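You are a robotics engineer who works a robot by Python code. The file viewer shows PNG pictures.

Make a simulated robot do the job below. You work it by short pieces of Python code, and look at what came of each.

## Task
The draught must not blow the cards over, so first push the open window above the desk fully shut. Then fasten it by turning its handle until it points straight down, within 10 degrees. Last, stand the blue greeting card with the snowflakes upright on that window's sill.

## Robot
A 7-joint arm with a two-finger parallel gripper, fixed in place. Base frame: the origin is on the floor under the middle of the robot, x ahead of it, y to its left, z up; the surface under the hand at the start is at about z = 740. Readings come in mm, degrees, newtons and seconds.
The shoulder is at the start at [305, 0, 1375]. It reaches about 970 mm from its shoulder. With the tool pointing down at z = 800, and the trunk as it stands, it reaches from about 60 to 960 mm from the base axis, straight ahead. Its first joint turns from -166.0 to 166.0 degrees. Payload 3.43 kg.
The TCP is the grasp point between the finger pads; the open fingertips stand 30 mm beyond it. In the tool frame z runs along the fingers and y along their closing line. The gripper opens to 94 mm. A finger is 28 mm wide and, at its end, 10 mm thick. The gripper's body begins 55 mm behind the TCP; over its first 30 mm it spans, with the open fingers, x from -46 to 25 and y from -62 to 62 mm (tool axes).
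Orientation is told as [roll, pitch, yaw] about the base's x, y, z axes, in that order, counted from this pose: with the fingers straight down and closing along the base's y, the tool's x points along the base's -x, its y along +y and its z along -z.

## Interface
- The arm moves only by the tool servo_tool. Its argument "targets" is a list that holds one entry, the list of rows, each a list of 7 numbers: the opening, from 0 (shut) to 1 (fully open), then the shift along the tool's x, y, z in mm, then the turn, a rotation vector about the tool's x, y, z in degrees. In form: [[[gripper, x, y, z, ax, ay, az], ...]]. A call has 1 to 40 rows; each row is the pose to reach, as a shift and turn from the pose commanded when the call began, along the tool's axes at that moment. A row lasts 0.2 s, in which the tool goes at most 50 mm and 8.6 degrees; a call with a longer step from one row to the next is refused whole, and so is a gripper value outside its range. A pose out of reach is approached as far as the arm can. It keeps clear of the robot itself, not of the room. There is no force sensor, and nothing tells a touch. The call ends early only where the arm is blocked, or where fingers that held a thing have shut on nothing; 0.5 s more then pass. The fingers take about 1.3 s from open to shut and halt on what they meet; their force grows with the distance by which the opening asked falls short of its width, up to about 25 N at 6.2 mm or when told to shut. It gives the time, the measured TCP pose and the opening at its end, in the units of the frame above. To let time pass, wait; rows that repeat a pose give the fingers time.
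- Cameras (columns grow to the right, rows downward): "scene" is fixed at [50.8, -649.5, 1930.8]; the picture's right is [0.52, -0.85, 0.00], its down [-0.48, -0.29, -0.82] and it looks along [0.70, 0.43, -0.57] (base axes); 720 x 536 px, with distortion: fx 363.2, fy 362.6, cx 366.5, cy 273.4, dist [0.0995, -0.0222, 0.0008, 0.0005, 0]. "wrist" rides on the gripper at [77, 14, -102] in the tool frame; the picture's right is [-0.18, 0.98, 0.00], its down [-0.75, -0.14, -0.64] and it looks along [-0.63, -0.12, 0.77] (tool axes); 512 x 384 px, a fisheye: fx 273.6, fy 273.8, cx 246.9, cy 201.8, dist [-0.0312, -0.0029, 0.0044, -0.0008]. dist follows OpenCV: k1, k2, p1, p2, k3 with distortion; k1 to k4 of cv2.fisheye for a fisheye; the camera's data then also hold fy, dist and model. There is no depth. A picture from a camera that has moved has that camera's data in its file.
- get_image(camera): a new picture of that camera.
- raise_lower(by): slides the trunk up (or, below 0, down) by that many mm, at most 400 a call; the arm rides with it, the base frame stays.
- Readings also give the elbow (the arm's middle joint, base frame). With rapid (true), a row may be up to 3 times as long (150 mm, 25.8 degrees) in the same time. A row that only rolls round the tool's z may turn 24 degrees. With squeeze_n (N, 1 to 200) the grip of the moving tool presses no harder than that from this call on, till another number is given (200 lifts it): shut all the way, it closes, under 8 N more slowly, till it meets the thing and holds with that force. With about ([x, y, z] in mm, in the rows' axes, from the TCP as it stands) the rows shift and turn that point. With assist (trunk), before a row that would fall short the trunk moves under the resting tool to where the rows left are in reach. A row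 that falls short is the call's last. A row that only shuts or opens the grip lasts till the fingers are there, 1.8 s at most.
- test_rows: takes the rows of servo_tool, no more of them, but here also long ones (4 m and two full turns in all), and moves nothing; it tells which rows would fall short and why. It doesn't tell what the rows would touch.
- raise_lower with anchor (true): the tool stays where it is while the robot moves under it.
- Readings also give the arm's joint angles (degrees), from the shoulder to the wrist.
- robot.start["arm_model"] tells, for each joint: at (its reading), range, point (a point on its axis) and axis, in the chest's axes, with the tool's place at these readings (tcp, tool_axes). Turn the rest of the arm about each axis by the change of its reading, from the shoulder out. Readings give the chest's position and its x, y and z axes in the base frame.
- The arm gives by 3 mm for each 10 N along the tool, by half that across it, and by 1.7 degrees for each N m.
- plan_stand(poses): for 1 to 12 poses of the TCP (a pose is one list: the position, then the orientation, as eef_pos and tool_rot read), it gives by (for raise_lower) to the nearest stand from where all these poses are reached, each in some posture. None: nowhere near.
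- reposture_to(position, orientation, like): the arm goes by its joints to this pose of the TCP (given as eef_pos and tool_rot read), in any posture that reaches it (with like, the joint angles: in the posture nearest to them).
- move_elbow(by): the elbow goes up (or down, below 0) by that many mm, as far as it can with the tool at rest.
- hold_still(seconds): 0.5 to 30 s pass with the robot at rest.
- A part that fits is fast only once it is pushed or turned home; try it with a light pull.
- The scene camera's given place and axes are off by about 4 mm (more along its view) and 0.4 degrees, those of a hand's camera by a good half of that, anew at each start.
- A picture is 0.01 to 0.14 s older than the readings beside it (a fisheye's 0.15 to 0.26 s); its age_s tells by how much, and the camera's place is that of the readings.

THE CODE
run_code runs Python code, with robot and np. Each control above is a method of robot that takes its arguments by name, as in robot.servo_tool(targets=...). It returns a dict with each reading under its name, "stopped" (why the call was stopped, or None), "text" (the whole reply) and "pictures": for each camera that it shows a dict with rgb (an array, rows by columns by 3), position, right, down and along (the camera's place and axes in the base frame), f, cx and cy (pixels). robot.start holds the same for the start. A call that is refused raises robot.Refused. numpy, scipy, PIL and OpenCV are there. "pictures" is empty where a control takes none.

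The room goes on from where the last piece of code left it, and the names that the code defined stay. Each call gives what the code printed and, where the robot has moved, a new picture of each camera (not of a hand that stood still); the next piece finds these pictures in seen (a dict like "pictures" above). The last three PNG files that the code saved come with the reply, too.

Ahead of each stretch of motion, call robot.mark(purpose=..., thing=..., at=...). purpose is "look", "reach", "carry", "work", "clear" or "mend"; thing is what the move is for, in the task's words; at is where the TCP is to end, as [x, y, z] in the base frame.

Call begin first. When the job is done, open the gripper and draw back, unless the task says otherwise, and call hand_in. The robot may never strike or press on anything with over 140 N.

Request:
begin()

```text
The code runs in /workdir/runs/start0.
time_s: 0.0
eef_pos: [258.8, -432.5, 1522.9]
tool_rot: [0.0, 0.1, 0.0]
grip_width: 94.1
joint angles: [43.1, 117.7, 61.0, 97.5, 56.3, 111.4, 25.5]
elbow: [535.9, -259.8, 1577.6]
trunk travel left (down, up): [-490.0, 0.0]
chest position: [306.6, -0.8, 1374.4]
chest axes: [[1.0, -0.0002, -0.0012], [0.0002, 1.0, 0.0007], [0.0012, -0.0007, 1.0]]
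at 0 s; pictures: scene, wrist
```

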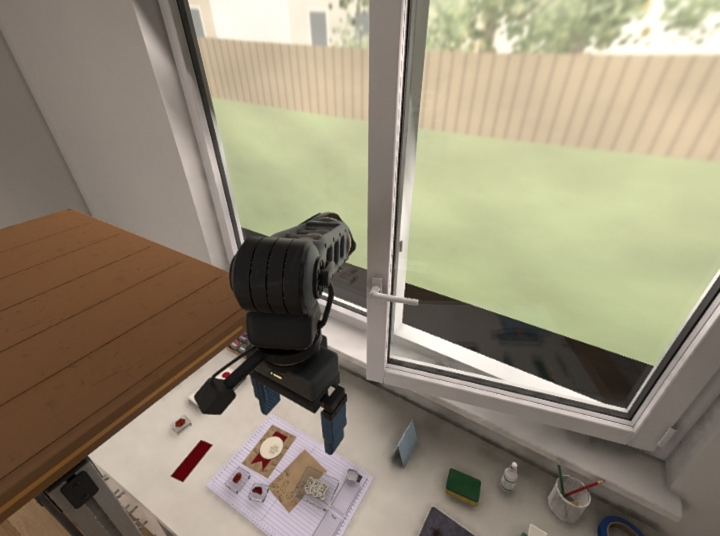

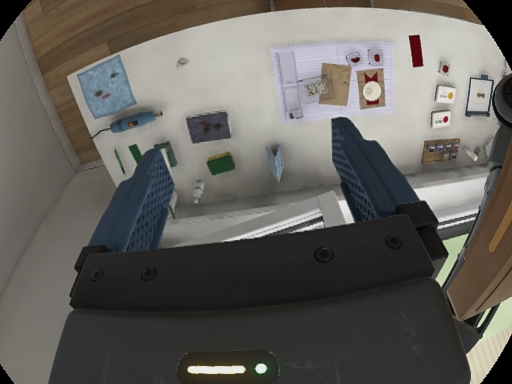

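```python
import numpy as np, cv2
from PIL import Image
s = robot.start
print({k:(v if k not in('pictures',) else None) for k,v in s.items()})
for c,p in s['pictures'].items():
    print(c, {k:(v if k!='rgb' else v.shape) for k,v in p.items()})
sc = s['pictures']['scene']['rgb']; wr = s['pictures']['wrist']['rgb']
Image.fromarray(sc).resize((1800,1340),Image.LANCZOS).save('scene0.png')
Image.fromarray(wr).resize((1536,1152),Image.LANCZOS).save('wrist0.png')
```

```text
{'stopped': None, 'text': 'time_s: 0.0\neef_pos: [258.8, -432.5, 1522.9]\ntool_rot: [0.0, 0.1, 0.0]\ngrip_width: 94.1\njoint angles: [43.1, 117.7, 61.0, 97.5, 56.3, 111.4, 25.5]\nelbow: [535.9, -259.8, 1577.6]\ntrunk travel left (down, up): [-490.0, 0.0]\nchest position: [306.6, -0.8, 1374.4]\nchest axes: [[1.0, -0.0002, -0.0012], [0.0002, 1.0, 0.0007], [0.0012, -0.0007, 1.0]]', 'time_s': 0.0, 'eef_pos': [258.8, -432.5, 1522.9], 'tool_rot': [0.0, 0.1, 0.0], 'grip_width': 94.1, 'joint angles': [43.1, 117.7, 61.0, 97.5, 56.3, 111.4, 25.5], 'elbow': [535.9, -259.8, 1577.6], 'trunk travel left (down, up)': [-490.0, 0.0], 'chest position': [306.6, -0.8, 1374.4], 'chest axes': [[1.0, -0.0002, -0.0012], [0.0002, 1.0, 0.0007], [0.0012, -0.0007, 1.0]], 'pictures': None, 'arm_model': {'at': [43.1, 117.72, 61.0, 97.54, 56.25, 111.38, 25.52], 'range': [[-164.0, 164.0], [-84.0, 124.0], [-147.0, 147.0], [2.0, 147.0], [-164.0, 164.0], [-115.0, 115.0], [-172.0, 172.0]], 'point': [[-1.8, 1.0, 101.2], [-1.7, 1.0, 1.2], [76.4, -72.1, 57.6], [228.7, -261.5, 205.8], [153.7, -333.1, 267.6], [-50.6, -430.5, 355.9], [-50.5, -430.6, 285.9]], 'axis': [[0.0012, -0.0007, -1.0], [-0.6832, -0.7302, -0.0003], [0.6458, -0.6045, 0.4663], [-0.0332, -0.6325, -0.7739], [-0.8409, -0.4008, 0.3637], [0.4307, -0.9025, 0.0012], [0.0014, -0.0007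, -1.0]], 'slides': [False, False, False, False, False, False, False], 'tcp': [-50.3, -430.7, 150.9], 'tool_axes': [[-1.0, 0.0001, -0.0014], [0.0001, 1.0, -0.0007], [0.0014, -0.0007, -1.0]]}}
scene {'position': array([  50.8, -649.5, 1930.8]), 'right': array([ 0.5187, -0.855 ,  0.    ]), 'down': array([-0.4845, -0.2939, -0.824 ]), 'along': array([ 0.7044,  0.4274, -0.5667]), 'f': 363.2, 'cx': 366.5, 'cy': 273.4, 'fy': 362.6, 'dist': array([ 0.0995, -0.0222,  0.0008,  0.0005,  0.    ]), 'model': 'radial', 'age_s': 0.087, 'rgb': (536, 720, 3)}
wrist {'position': array([ 180.7, -418.5, 1625.5]), 'right': array([0.1851, 0.9827, 0.0018]), 'down': array([ 0.7534, -0.1431,  0.6418]), 'along': array([ 0.631 , -0.1174, -0.7668]), 'f': 273.6, 'cx': 246.9, 'cy': 201.8, 'fy': 273.8, 'dist': array([-0.0312, -0.0029,  0.0044, -0.0008]), 'model': 'fisheye', 'age_s': 0.174, 'rgb': (384, 512, 3)}
at 0 s; pictures: scene0.png, wrist0.png
```

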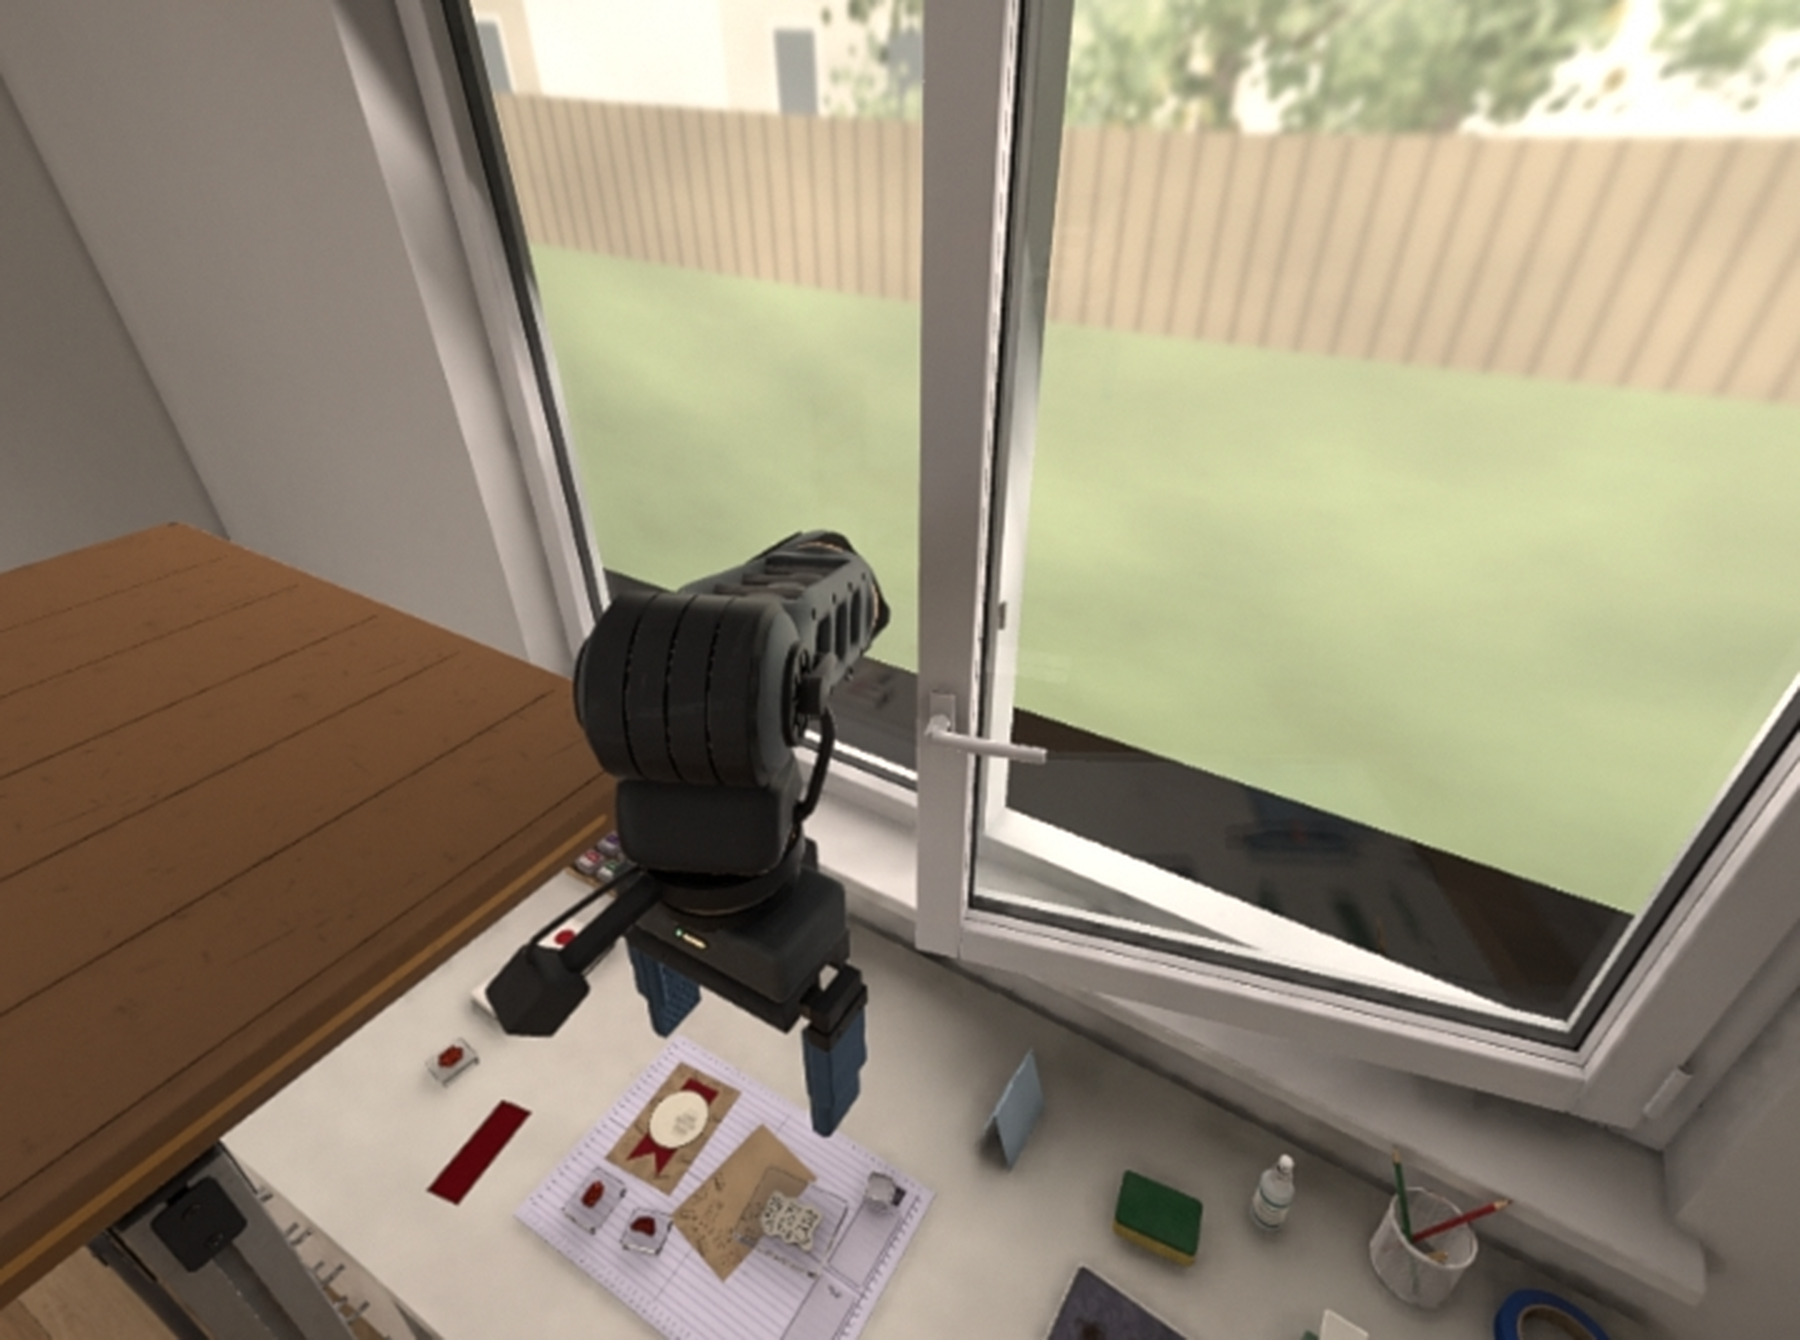

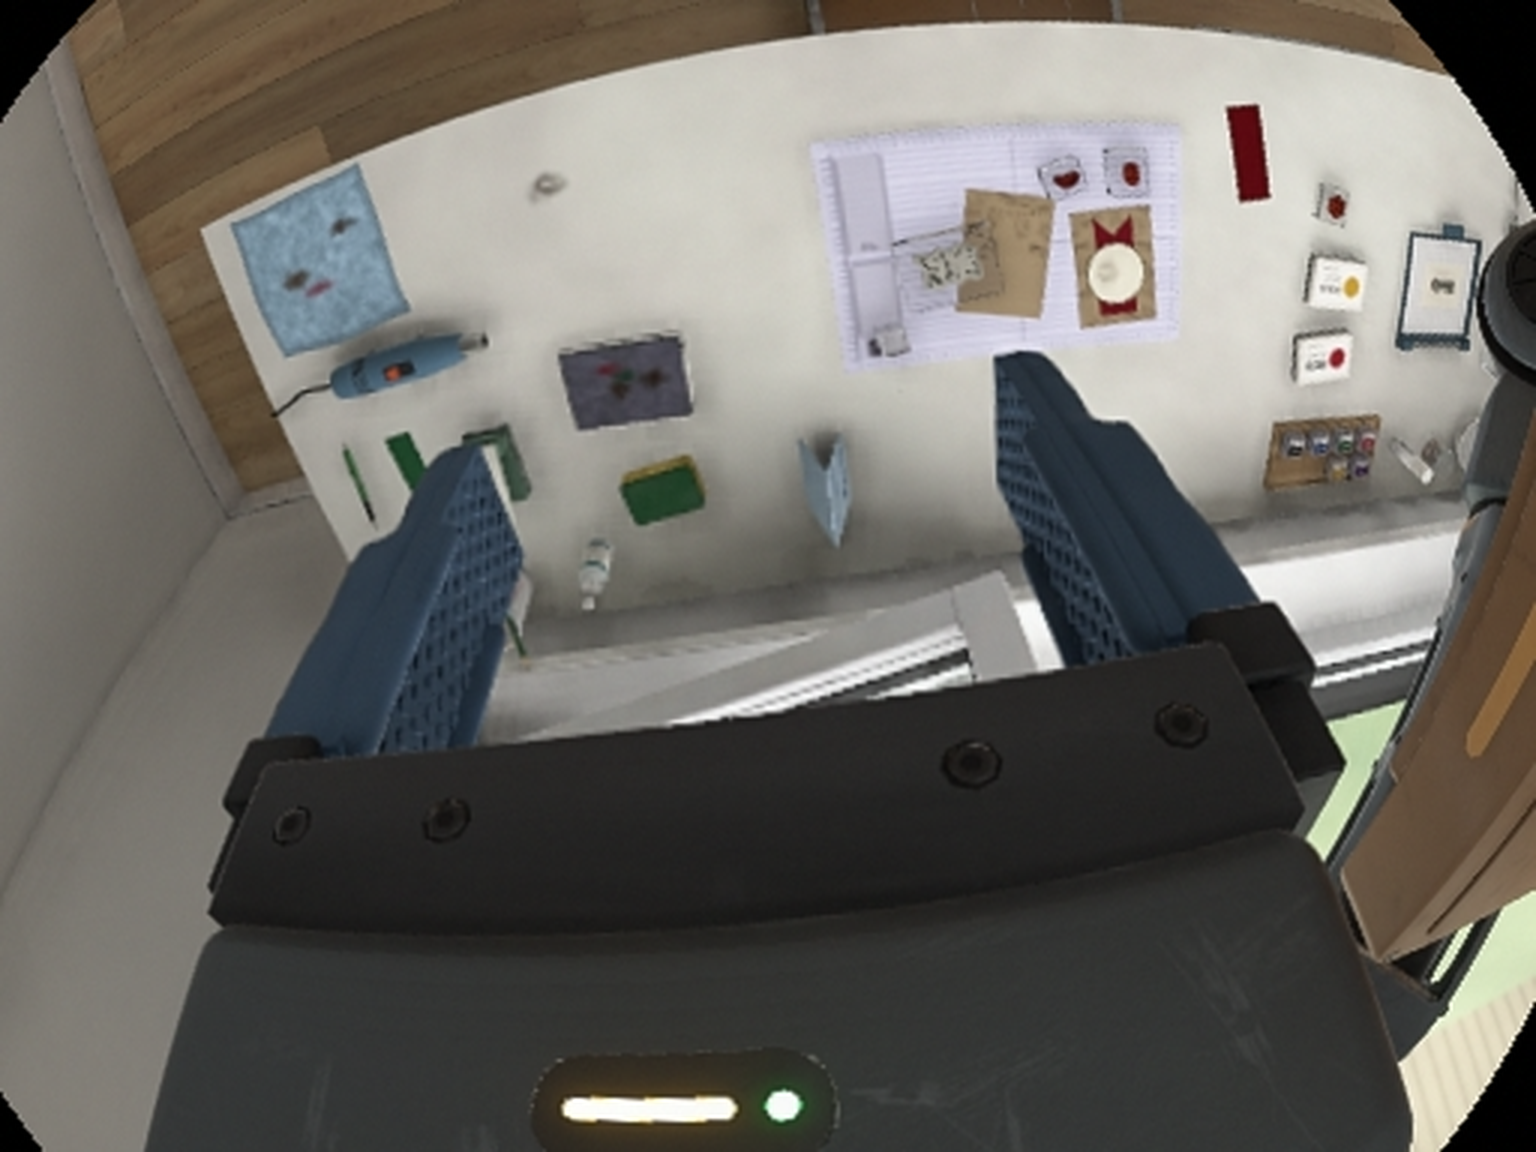

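```python
from scipy.spatial.transform import Rotation as Rot
def Kmat(p): return np.array([[p['f'],0,p['cx']],[0,p['fy'],p['cy']],[0,0,1.]])
def Rcam(p):
    R=np.array([p['right'],p['down'],p['along']]).T
    U,_,V=np.linalg.svd(R); return U@V
def ray(p,uv):
    pts=np.array([[uv]],float)
    if p['model']=='fisheye':
        x=(uv[0]-p['cx'])/p['f']; y=(uv[1]-p['cy'])/p['fy']; td=np.hypot(x,y); k=p['dist']; t=td
        for i in range(30): t=td/(1+k[0]*t**2+k[1]*t**4+k[2]*t**6+k[3]*t**8)
        d=np.array([x/td*np.sin(t),y/td*np.sin(t),np.cos(t)])
    else:
        n=cv2.undistortPointsIter(pts,Kmat(p),np.array(p['dist']),None,None,(3,100,1e-9))[0,0] if hasattr(cv2,'undistortPointsIter') else cv2.undistortPoints(pts,Kmat(p),np.array(p['dist']))[0,0]
        d=np.array([n[0],n[1],1.])
    d=Rcam(p)@d; return np.array(p['position'],float), d/np.linalg.norm(d)
def proj(p,P):
    P=np.atleast_2d(np.array(P,float)); c=(P-p['position'])@Rcam(p)
    if p['model']=='fisheye':
        r=np.hypot(c[:,0],c[:,1]); t=np.arctan2(r,c[:,2]); k=p['dist']; td=t*(1+k[0]*t**2+k[1]*t**4+k[2]*t**6+k[3]*t**8)
        return np.c_[p['cx']+p['f']*td*c[:,0]/r, p['cy']+p['fy']*td*c[:,1]/r]
    return cv2.projectPoints(c,np.zeros(3),np.zeros(3),Kmat(p),np.array(p['dist']))[0][:,0]
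def hit(p,uv,ax,val):
    o,d=ray(p,uv); return o+d*(val-o[ax])/d[ax]
def tri(*obs):
    A=np.zeros((3,3));b=np.zeros(3);rs=[]
    for p,uv in obs:
        o,d=ray(p,uv);M=np.eye(3)-np.outer(d,d);A+=M;b+=M@o;rs.append((o,M))
    X=np.linalg.solve(A,b); return X.round(1),[round(float(np.linalg.norm(M@(X-o))),1) for o,M in rs]
def zoom(p,box,name,sc=8,pts=None,lines=None,gamma=1.0,step=10):
    x0,y0,x1,y1=box
    im=p['rgb'][y0:y1,x0:x1]
    if gamma!=1: im=(255*(im/255.)**gamma).astype(np.uint8)
    im=np.ascontiguousarray(cv2.resize(im,None,fx=sc,fy=sc,interpolation=cv2.INTER_CUBIC))
    f=lambda u,v:(int(round((u-x0+.5)*sc)),int(round((v-y0+.5)*sc)))
    for u in range((x0+step-1)//step*step,x1,step):
        a=f(u,y0)[0]; cv2.line(im,(a,0),(a,8),(255,0,0),1); cv2.putText(im,str(u),(a-12,20),0,0.4,(255,0,0),1)
        for v in range((y0+step-1)//step*step,y1,step): cv2.circle(im,f(u,v),1,(255,0,0),-1)
    for v in range((y0+step-1)//step*step,y1,step):
        a=f(x0,v)[1]; cv2.line(im,(0,a),(8,a),(255,0,0),1); cv2.putText(im,str(v),(10,a+4),0,0.4,(255,0,0),1)
    if pts is not None:
        for q in proj(p,pts): cv2.circle(im,f(*q),4,(0,255,0),1)
    if lines is not None:
        for a,b in lines:
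            q=proj(p,np.linspace(a,b,30))
            for i in range(29): cv2.line(im,f(*q[i]),f(*q[i+1]),(0,200,255),1)
    Image.fromarray(im).save(name)
S0=s['pictures']['scene'];W0=s['pictures']['wrist']
zoom(S0,(340,260,460,400),'a.png',8)
zoom(S0,(370,400,450,480),'b.png',12)
zoom(W0,(240,130,370,250),'c.png',9)
```

```text
at 0 s; pictures: a.png, b.png, c.png
```

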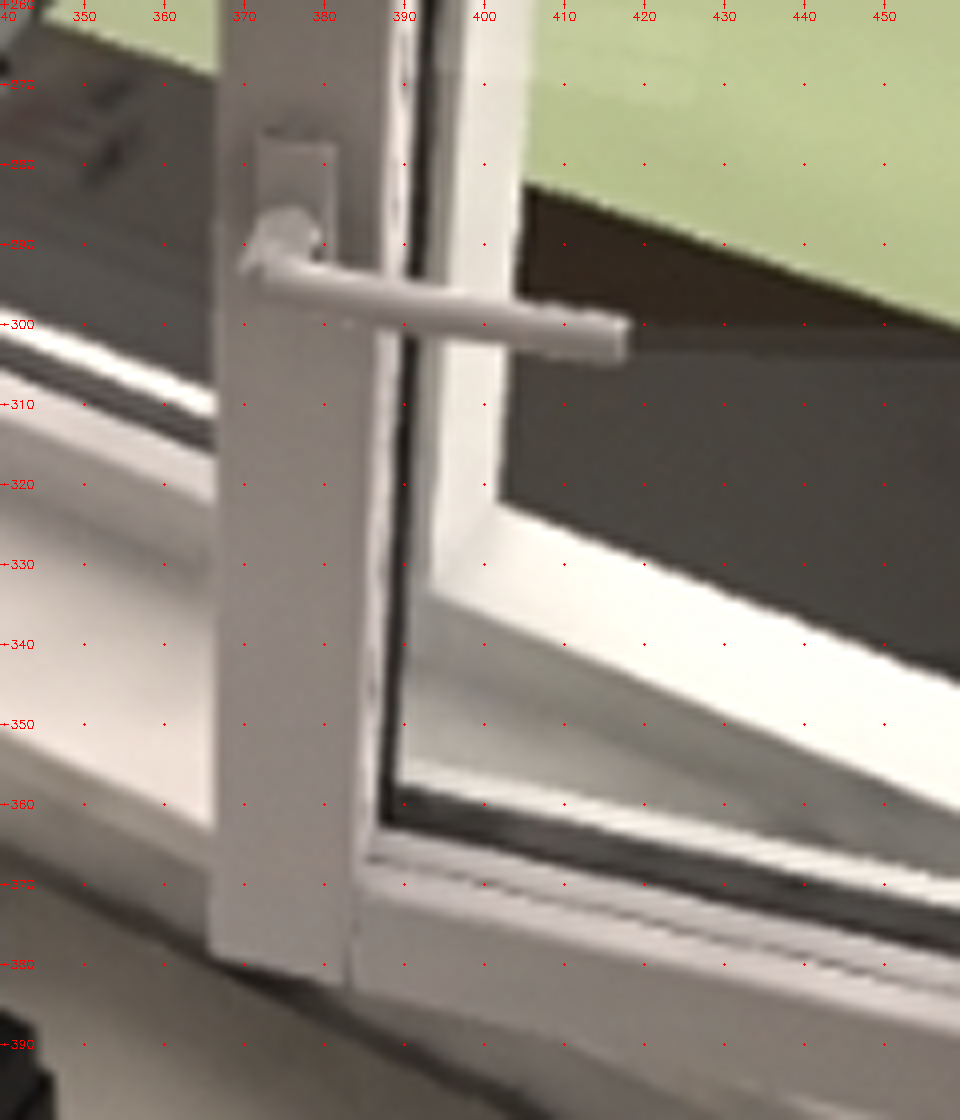

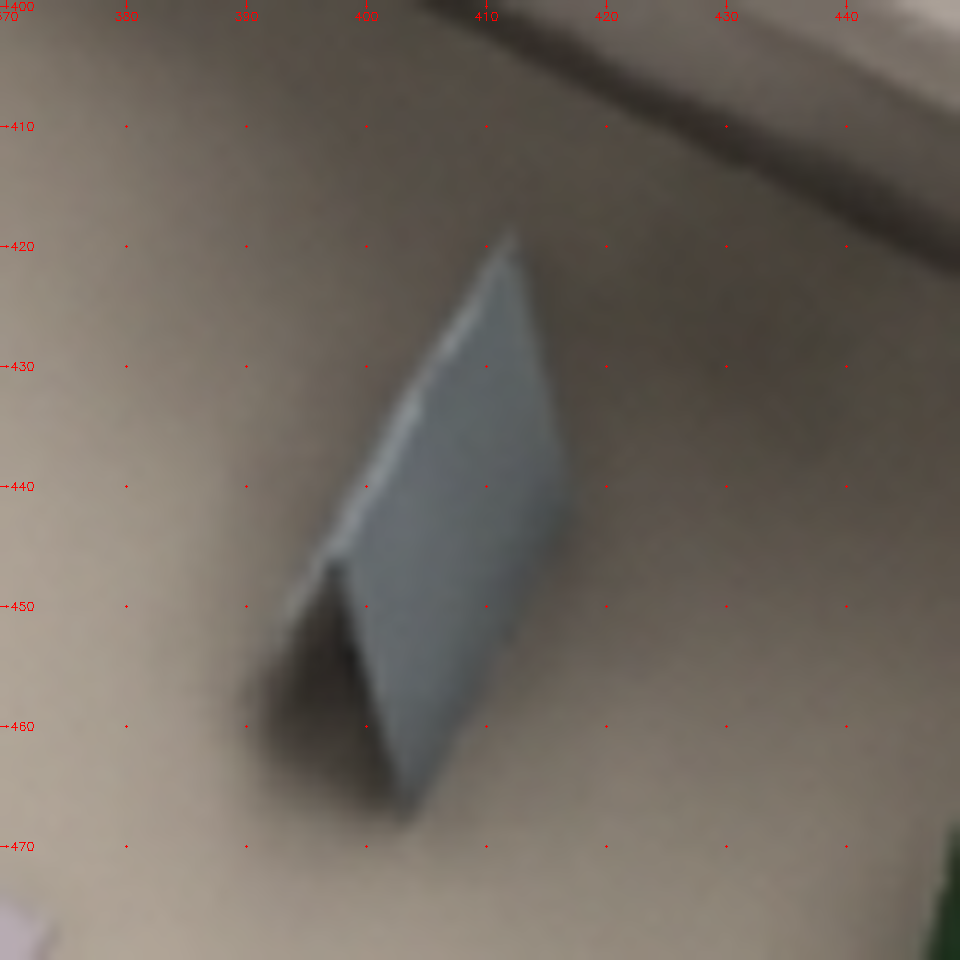

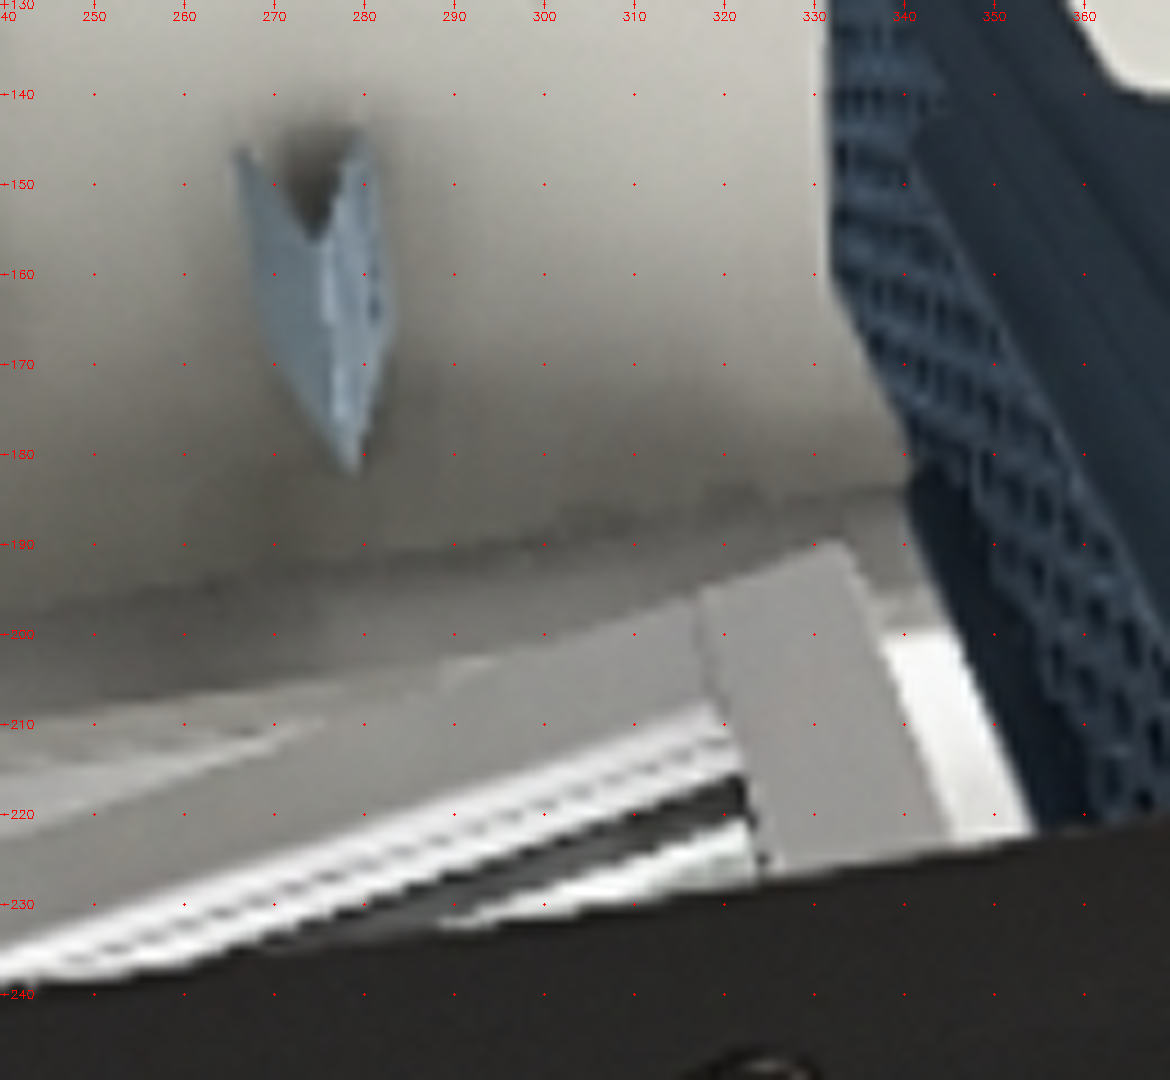

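```python
print('card ridge near',tri((S0,(397.4,445.7)),(W0,(275,156.3))))
print('card ridge far',tri((S0,(412,419)),(W0,(278.7,182.3))))
print('card foot near right',tri((S0,(403.6,468)),(W0,(265.8,145.8))))
print('card foot near left',hit(W0,(279.8,143.8),2,740))
print('card foot far right',hit(S0,(417.3,441),2,740), hit(W0,(283.3,165),2,740))
print('sash corner',tri((S0,(365.7,378.8)),(W0,(333,189.3))))
print('sash seam',tri((S0,(383,382.8)),(W0,(317,195.6))))
print('glass corner',tri((S0,(387,362.6)),(W0,(322,215.3))))
for a,b in [((935/2.5,1193/2.5),(846/3,372/3)),((680/2.5,1039/2.5),(1179/3,338/3)),((517/2.5,1217/2.5),(1183/3,124/3)),((429/2.5,1191/2.5),(1259/3,104/3)),((531/2.5,1112/2.5),(1239/3,202/3))]:
    print(tri((S0,np.array(a)-.5),(W0,np.array(b)-.5)))
zoom(S0,(580,350,720,536),'a.png',7)
zoom(S0,(300,280,560,450),'b.png',6)
zoom(W0,(140,140,512,260),'c.png',5)
```

```text
card ridge near (array([ 618. , -410.7,  896.9]), [1.3, 1.3])
card ridge far (array([ 718.1, -411.1,  897.7]), [1.1, 1.1])
card foot near right (array([ 620.7, -435.8,  806.9]), [2.7, 2.7])
card foot near left [ 660.41160589 -384.90214768  740.        ]
card foot far right [ 756.15472047 -424.33868994  740.        ] [ 754.44875551 -382.6881093   740.        ]
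sash corner (array([ 706.6, -248.9,  990.8]), [3.0, 3.0])
sash seam (array([ 731.6, -298.1,  978.3]), [2.1, 2.1])
glass corner (array([ 764.1, -293.5, 1036.1]), [3.1, 3.1])
(array([ 546.9, -372.7,  812.6]), [0.5, 0.5])
(array([499.6, -31.3, 912.3]), [2.9, 2.9])
(array([305.6,  88. , 708. ]), [3.4, 3.4])
(array([274.2, 218.8, 691.5]), [5.9, 5.9])
(array([363.2,  75.9, 862.5]), [8.6, 8.6])
at 0 s; pictures: a.png, b.png, c.png
```

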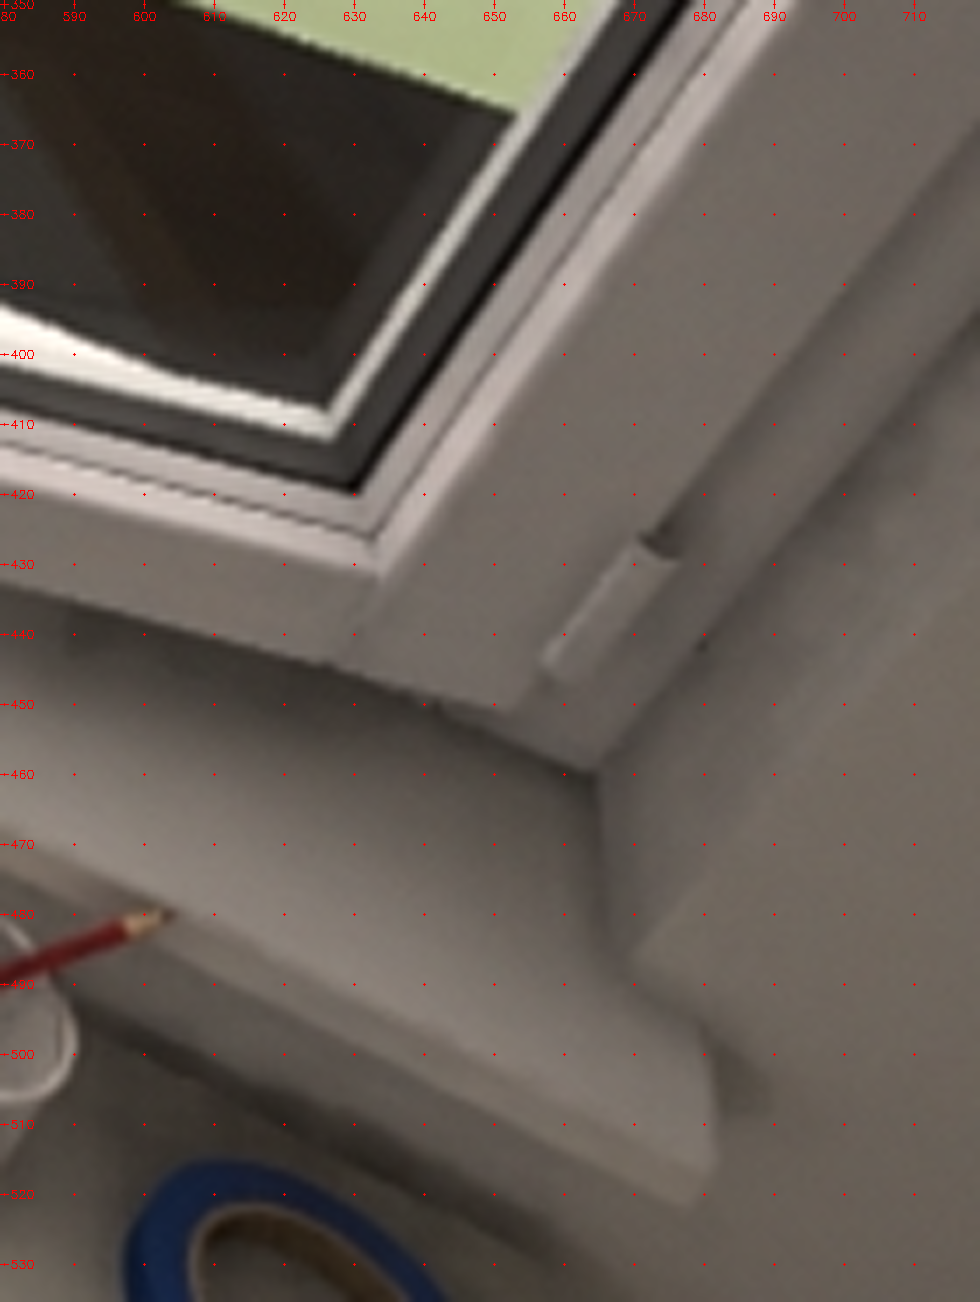

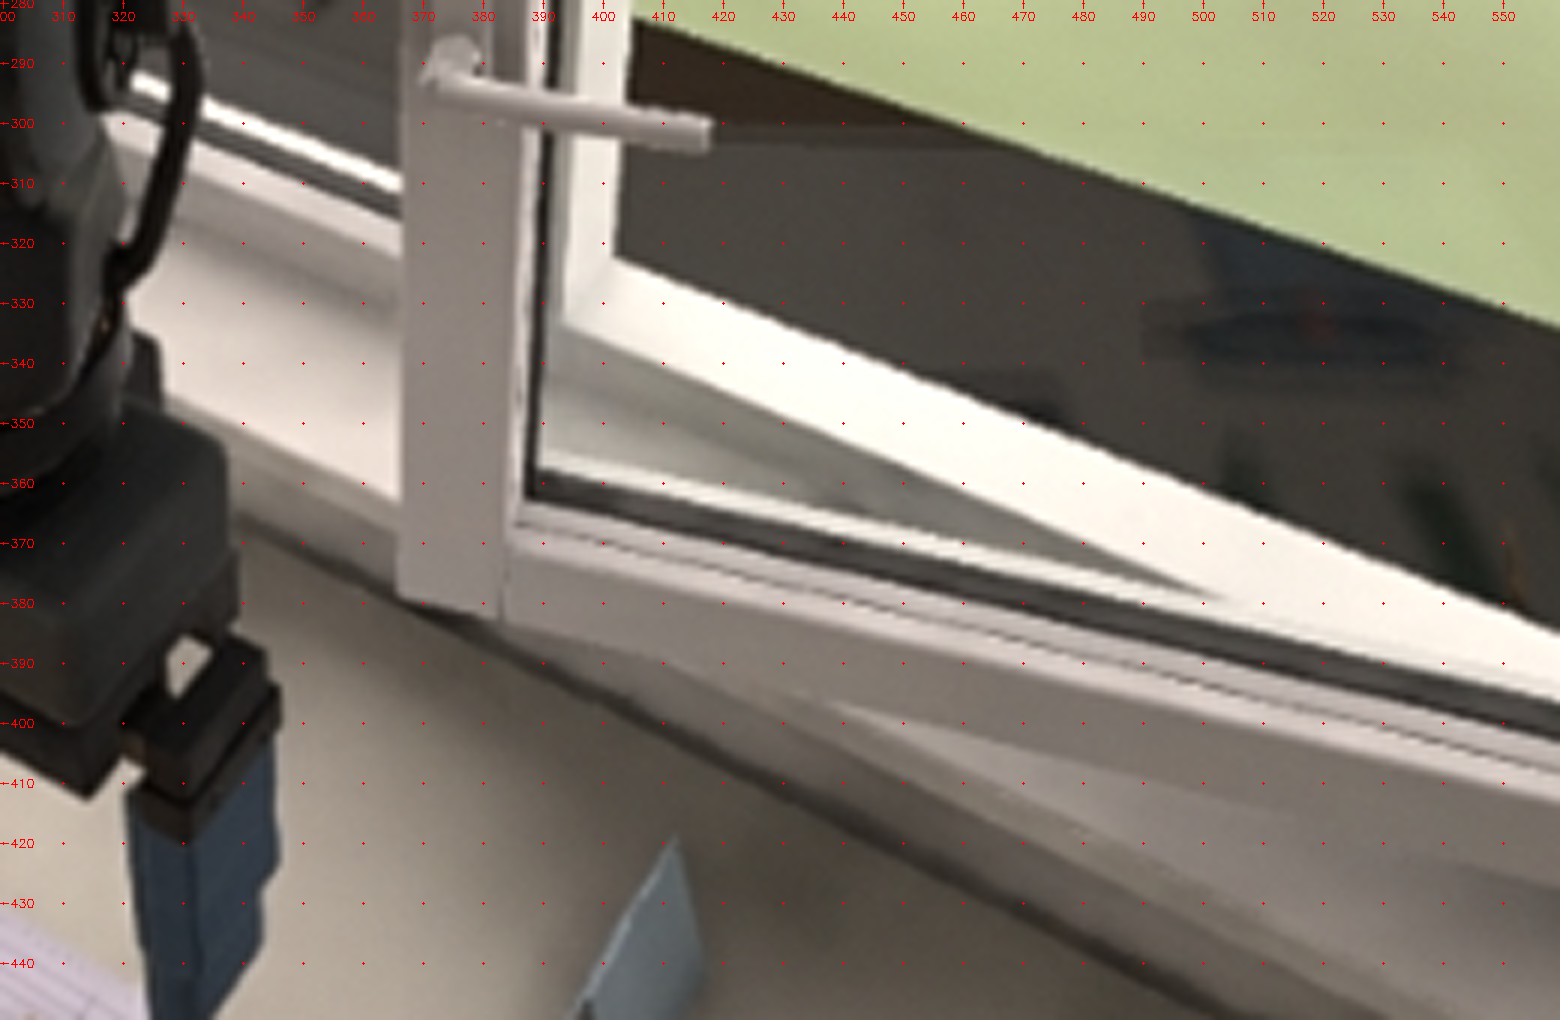

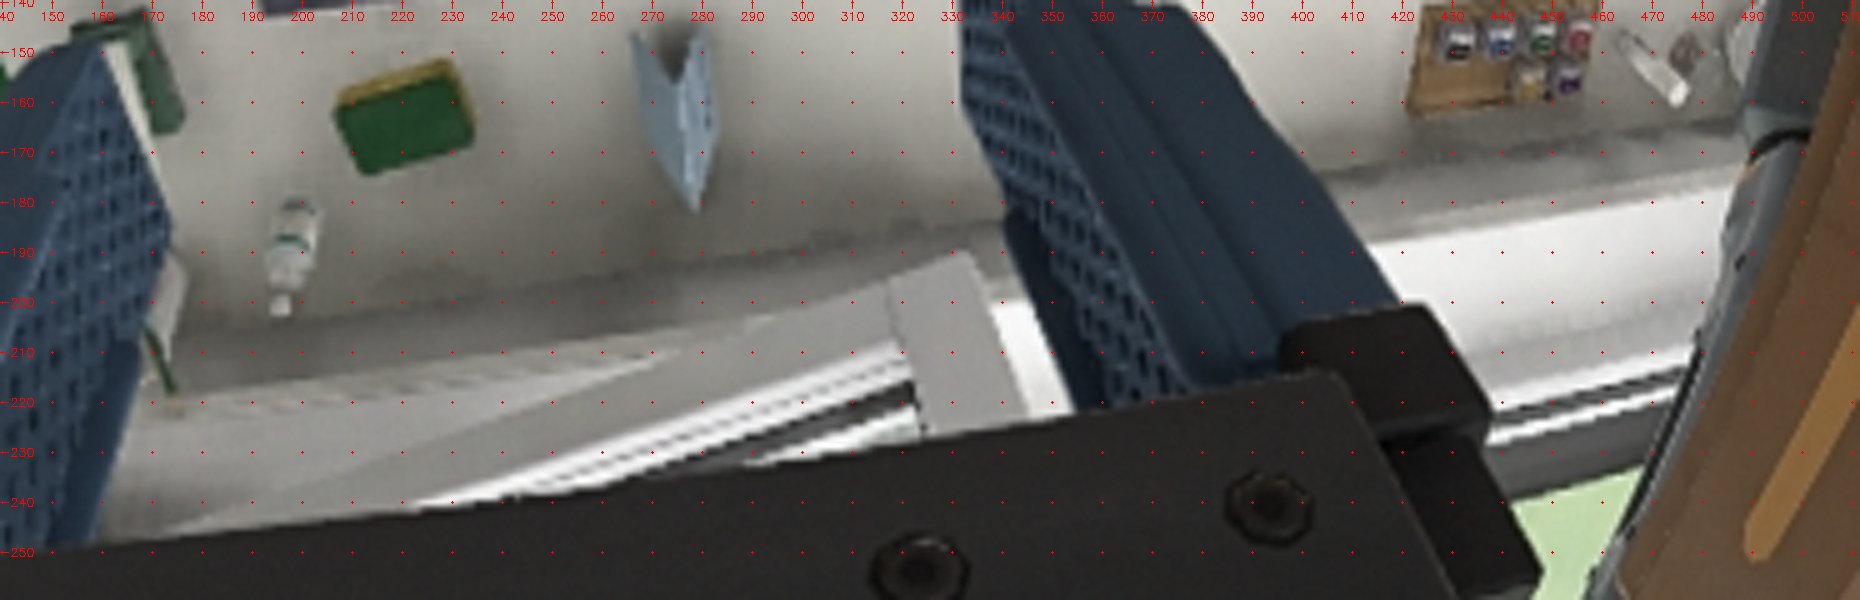

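```python
def ortho(p,o,eu,ev,nu,nv,res):
    uu,vv=np.meshgrid(np.arange(nu),np.arange(nv))
    P=np.array(o,float)+uu.reshape(-1,1)*res*np.array(eu)+vv.reshape(-1,1)*res*np.array(ev)
    q=proj(p,P).reshape(nv,nu,2).astype(np.float32)
    return cv2.remap(p['rgb'],q[...,0],q[...,1],cv2.INTER_CUBIC)
a=ortho(S0,(1000,300,740),(0,-1,0),(-1,0,0),1300,900,1);b=ortho(W0,(1000,300,740),(0,-1,0),(-1,0,0),1300,900,1)
Image.fromarray(np.vstack([a,b])).save('a.png')
Image.fromarray((a//2+b//2)).save('b.png')
```

```text
at 0 s; pictures: a.png, b.png
```

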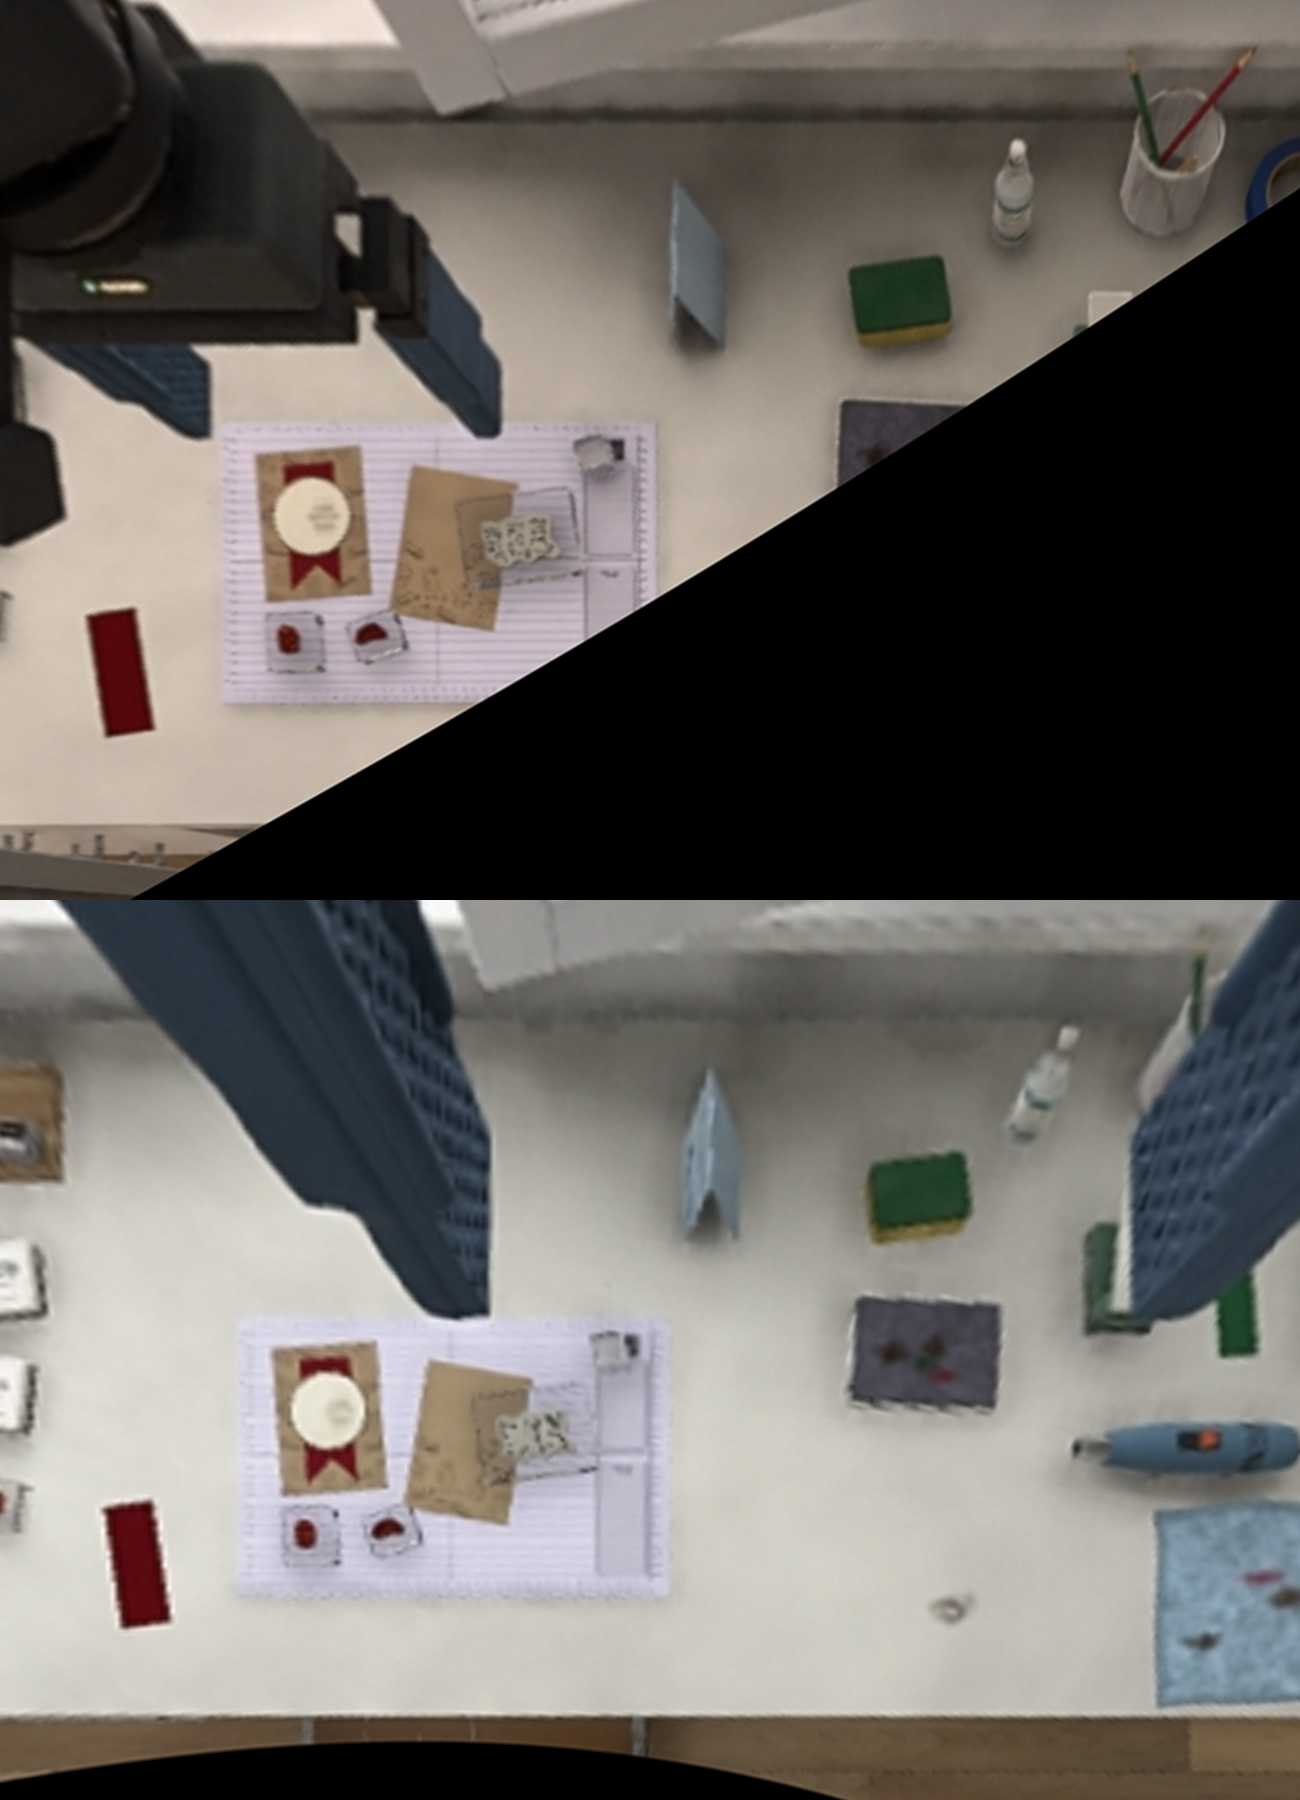

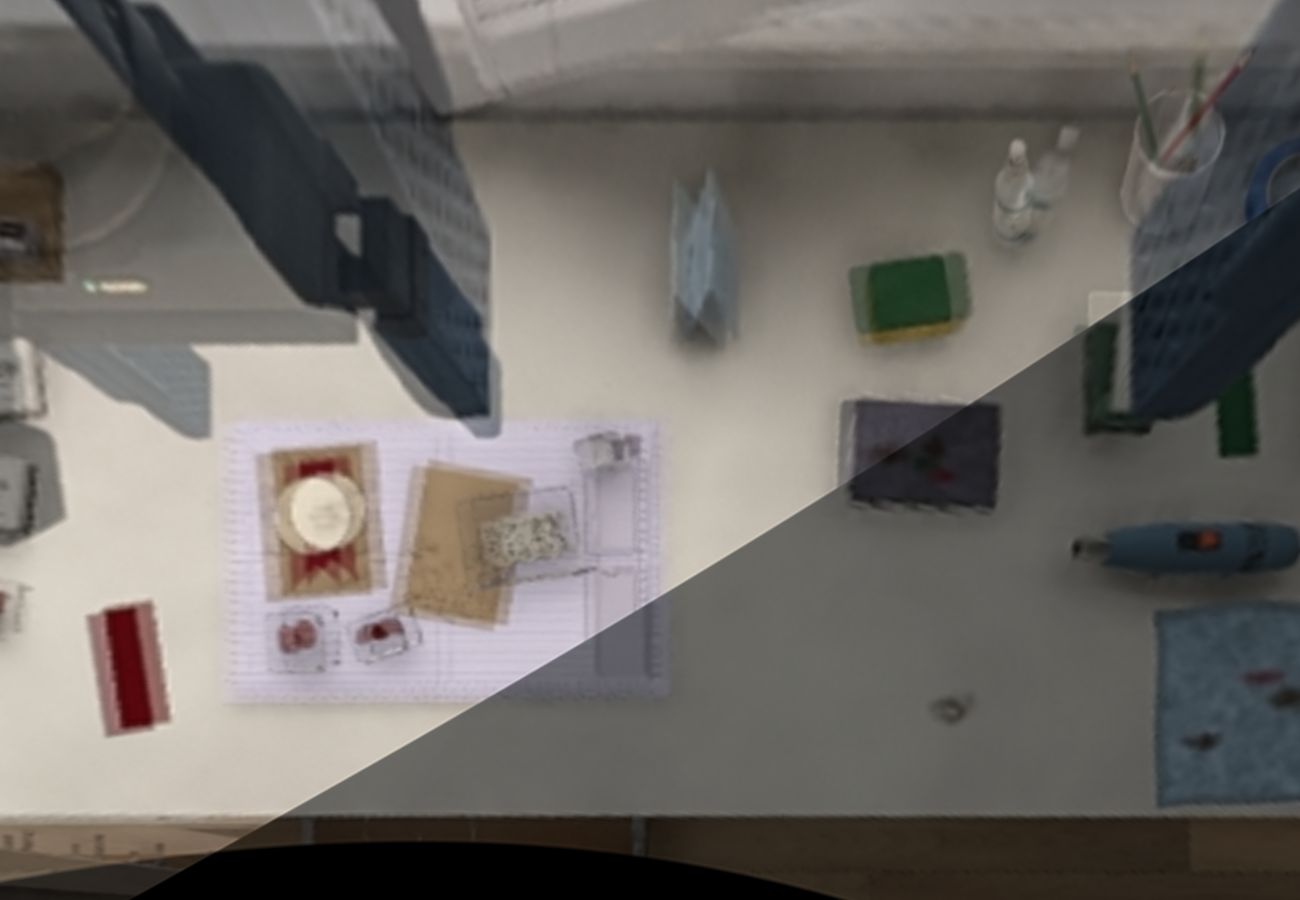

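```python
from scipy.optimize import least_squares
from scipy.ndimage import map_coordinates, gaussian_filter
ga=cv2.cvtColor(a,cv2.COLOR_RGB2GRAY).astype(np.float32);gb=cv2.cvtColor(b,cv2.COLOR_RGB2GRAY).astype(np.float32)
corr=[]
for (u,v,r) in [(112,615,35),(130,730,35),(262,455,22),(358,450,22),(312,515,48),(315,585,28),(415,468,22),(490,625,22),(228,428,18),(228,698,18),(655,424,14),(420,570,35)]:
    t=ga[v-r:v+r+1,u-r:u+r+1]; w=gb[v-r-15:v+r+6,u-r+5:u+r+26]
    m=cv2.matchTemplate(w,t,cv2.TM_CCOEFF_NORMED); j,i=np.unravel_index(m.argmax(),m.shape)
    du,dv=i+5,j-15; print(u,v,du,dv,m.max().round(2))
    if m.max()>.8: corr.append((proj(S0,[1000-v,300-u,740])[0],proj(W0,[1000-v-dv,300-u-du,740])[0]))
def edge(p,a,b,n=20,w=4,sign=0):
    g=p['rgb'].astype(float).mean(2); a=np.array(a,float);b=np.array(b,float)
    da=ray(p,a)[1];db=ray(p,b)[1]
    q=proj(p,p['position']+1000*np.linspace(da,db,n)); out=[]
    t=(b-a)/np.linalg.norm(b-a); nn=np.array([-t[1],t[0]]); ss=np.arange(-w,w+.01,.1)
    for c in q:
        pr=0
        for k in(-2,-1,0,1,2):
            xy=c+k*t+ss[:,None]*nn; pr=pr+map_coordinates(g,[xy[:,1],xy[:,0]],order=3,mode='nearest')
        d=np.gradient(gaussian_filter(pr,4)); d=np.abs(d) if sign==0 else sign*d
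        out.append(c+ss[d.argmax()]*nn)
    return np.array(out)
def planeN(p,pts):
    D=np.array([ray(p,u)[1] for u in pts]); _,sv,V=np.linalg.svd(D); return V[2],np.abs(D@V[2]).max()*p['f']
E={'stileL':edge(S0,(369,10),(367,255)),'hingeglass':edge(S0,(716,275),(657,360)),'leftglass':edge(S0,(190,8),(240,220)),'mullR':edge(S0,(428,10),(406,275)),
   'deskfront':edge(S0,(95,462),(170,530)),'outsill':edge(S0,(420,287),(640,361))}
for k,v in E.items(): n,e=planeN(S0,v);print(k,n.round(4),round(e,2))
Ew=edge(W0,(80,72),(470,22),40,5); print(planeN(W0,Ew))
```

```text
112 615 17 -7 0.99
130 730 17 -8 1.0
262 455 16 -5 0.99
358 450 16 -5 0.99
312 515 16 -6 0.99
315 585 15 -6 0.99
415 468 17 -5 0.98
490 625 14 -6 0.99
228 428 19 -6 0.49
228 698 14 -9 0.77
655 424 11 -14 0.52
420 570 15 -6 0.98
stileL [ 0.5144 -0.8575 -0.0066] 0.26
hingeglass [0.2873 0.9578 0.0033] 0.04
leftglass [ 0.7877 -0.6159 -0.0178] 1.65
mullR [-0.4011  0.916   0.006 ] 0.8
deskfront [-0.9939 -0.0084 -0.1101] 1.17
outsill [-6.169e-01 -7.000e-04 -7.871e-01] 0.11
(array([-9.99991771e-01,  8.30968891e-04, -3.97077409e-03]), np.float64(0.3325463515852669))
at 0 s; pictures: none, as the robot has not moved
```

```python
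def adj(p,x):
    q=dict(p); R=Rcam(p); q['position']=np.array(p['position'])+R@x[:3]; R2=R@Rot.from_rotvec(np.radians(x[3:6])).as_matrix()
    q['right'],q['down'],q['along']=R2.T; return q
def res0(x):
    S=adj(S0,x[:6]);W=adj(W0,x[6:12]);zd=740+x[12]
    r=list(x[:3]/np.array([3,3,5]))+list(x[3:6]/.3)+list(x[6:9]/2)+list(x[9:12]/.2)+[x[12]/5]
    for us,uw in corr: r+=list((hit(S,us,2,zd)-hit(W,uw,2,zd))[:2]/1.)
    for k,sg in(('stileL',.002),('hingeglass',.002)): r.append(planeN(S,E[k])[0][2]/sg*np.sign(planeN(S,E[k])[0][0]))
    return np.array(r)
o=least_squares(res0,np.zeros(13));X=o.x;print(X.round(2),o.fun.round(1))
S=adj(S0,X[:6]);W=adj(W0,X[6:12])
print('card ridge near',tri((S,(397.4,445.7)),(W,(275,156.3))))
print('card ridge far',tri((S,(412,419)),(W,(278.7,182.3))))
print('card foot near right',tri((S,(403.6,468)),(W,(265.8,145.8))))
print('card foot near left',hit(W,(279.8,143.8),2,740))
print('card foot far',hit(S,(417.3,441),2,740), hit(W,(283.3,165),2,740))
print('sash corner',tri((S,(365.7,378.8)),(W,(333,189.3))))
print('sash seam',tri((S,(383,382.8)),(W,(317,195.6))))
print('glass corner',tri((S,(387,362.6)),(W,(322,215.3))))
print('desk back',hit(S,(449,422.5),2,740),hit(S,(600,498),2,740))
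for z in(880,900,920):
    A=hit(S,(365.7,378.8),2,z);B=hit(S,(652,451),2,z);print(z,A.round(),hit(S,(383,382.8),2,z).round(),B.round(),np.linalg.norm(A-B),np.degrees(np.arctan2(B[0]-A[0],A[1]-B[1])))
for xw in(885,895,905):
    P=hit(S,(679,495),0,xw); z=P[2]; print(xw,P.round(),'reveal',hit(S,(668,488),2,z).round(),'frame',hit(S,(664,459.5),2,z).round(),'front',hit(S,(682,516),2,z).round(),hit(S,(366,363),2,z).round(),hit(W,(342,200),2,z).round())
```

```text
[ 2.13  1.21  0.69 -0.02  0.41 -0.13  0.85 -0.07 -0.65 -0.01  0.15  0.02
  0.3 ] [ 0.7  0.4  0.1 -0.1  1.4 -0.4  0.4 -0.  -0.3 -0.   0.8  0.1  0.1  0.
 -0.4 -0.4  0.3  0.7 -0.7  0.4  0.1 -0.2  0.   0.1 -0.6  0.3  1.6 -0.5
 -0.1 -0.4  0.1 -0.4 -0.5]
card ridge near (array([ 657.5, -406.6,  832.6]), [1.7, 1.7])
card ridge far (array([ 764.6, -407.3,  834.3]), [0.3, 0.3])
card foot near right (array([ 660.6, -433.6,  735.7]), [1.9, 1.9])
card foot near left [ 660.95376788 -381.32045875  740.        ]
card foot far [ 761.04789687 -435.84688727  740.        ] [ 755.10726887 -378.96164438  740.        ]
sash corner (array([ 763.8, -227.7,  919. ]), [0.8, 0.8])
sash seam (array([ 784.9, -283.8,  913.5]), [0.0, 0.0])
glass corner (array([ 814.4, -280.7,  982.4]), [0.3, 0.3])
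desk back [ 883.84110949 -503.8288056   740.        ] [ 892.12455008 -959.94361535  740.        ]
880 [ 792. -211.  880.] [ 809. -272.  880.] [ 1017. -1039.   880.] 858.5433590484546 15.17041339695419
900 [ 778. -219.  900.] [ 795. -279.  900.] [  998. -1032.   900.] 842.1809631408769 15.17041339695419
920 [ 764. -227.  920.] [ 780. -286.  920.] [  980. -1025.   920.] 825.8185672332993 15.1704133969542
885 [  885. -1077.   914.] reveal [  890. -1056.   914.] frame [  974. -1052.   914.] front [  831. -1078.   914.] [ 828. -190.  914.] [ 821. -192.  914.]
895 [  895. -1082.   902.] reveal [  900. -1060.   902.] frame [  985. -1057.   902.] front [  840. -1083.   902.] [ 838. -184.  902.] [ 832. -188.  902.]
905 [  905. -1087.   890.] reveal [  911. -1065.   890.] frame [  996. -1062.   890.] front [  849. -1089.   890.] [ 847. -179.  890.] [ 843. -184.  890.]
at 0 s; pictures: none, as the robot has not moved
```

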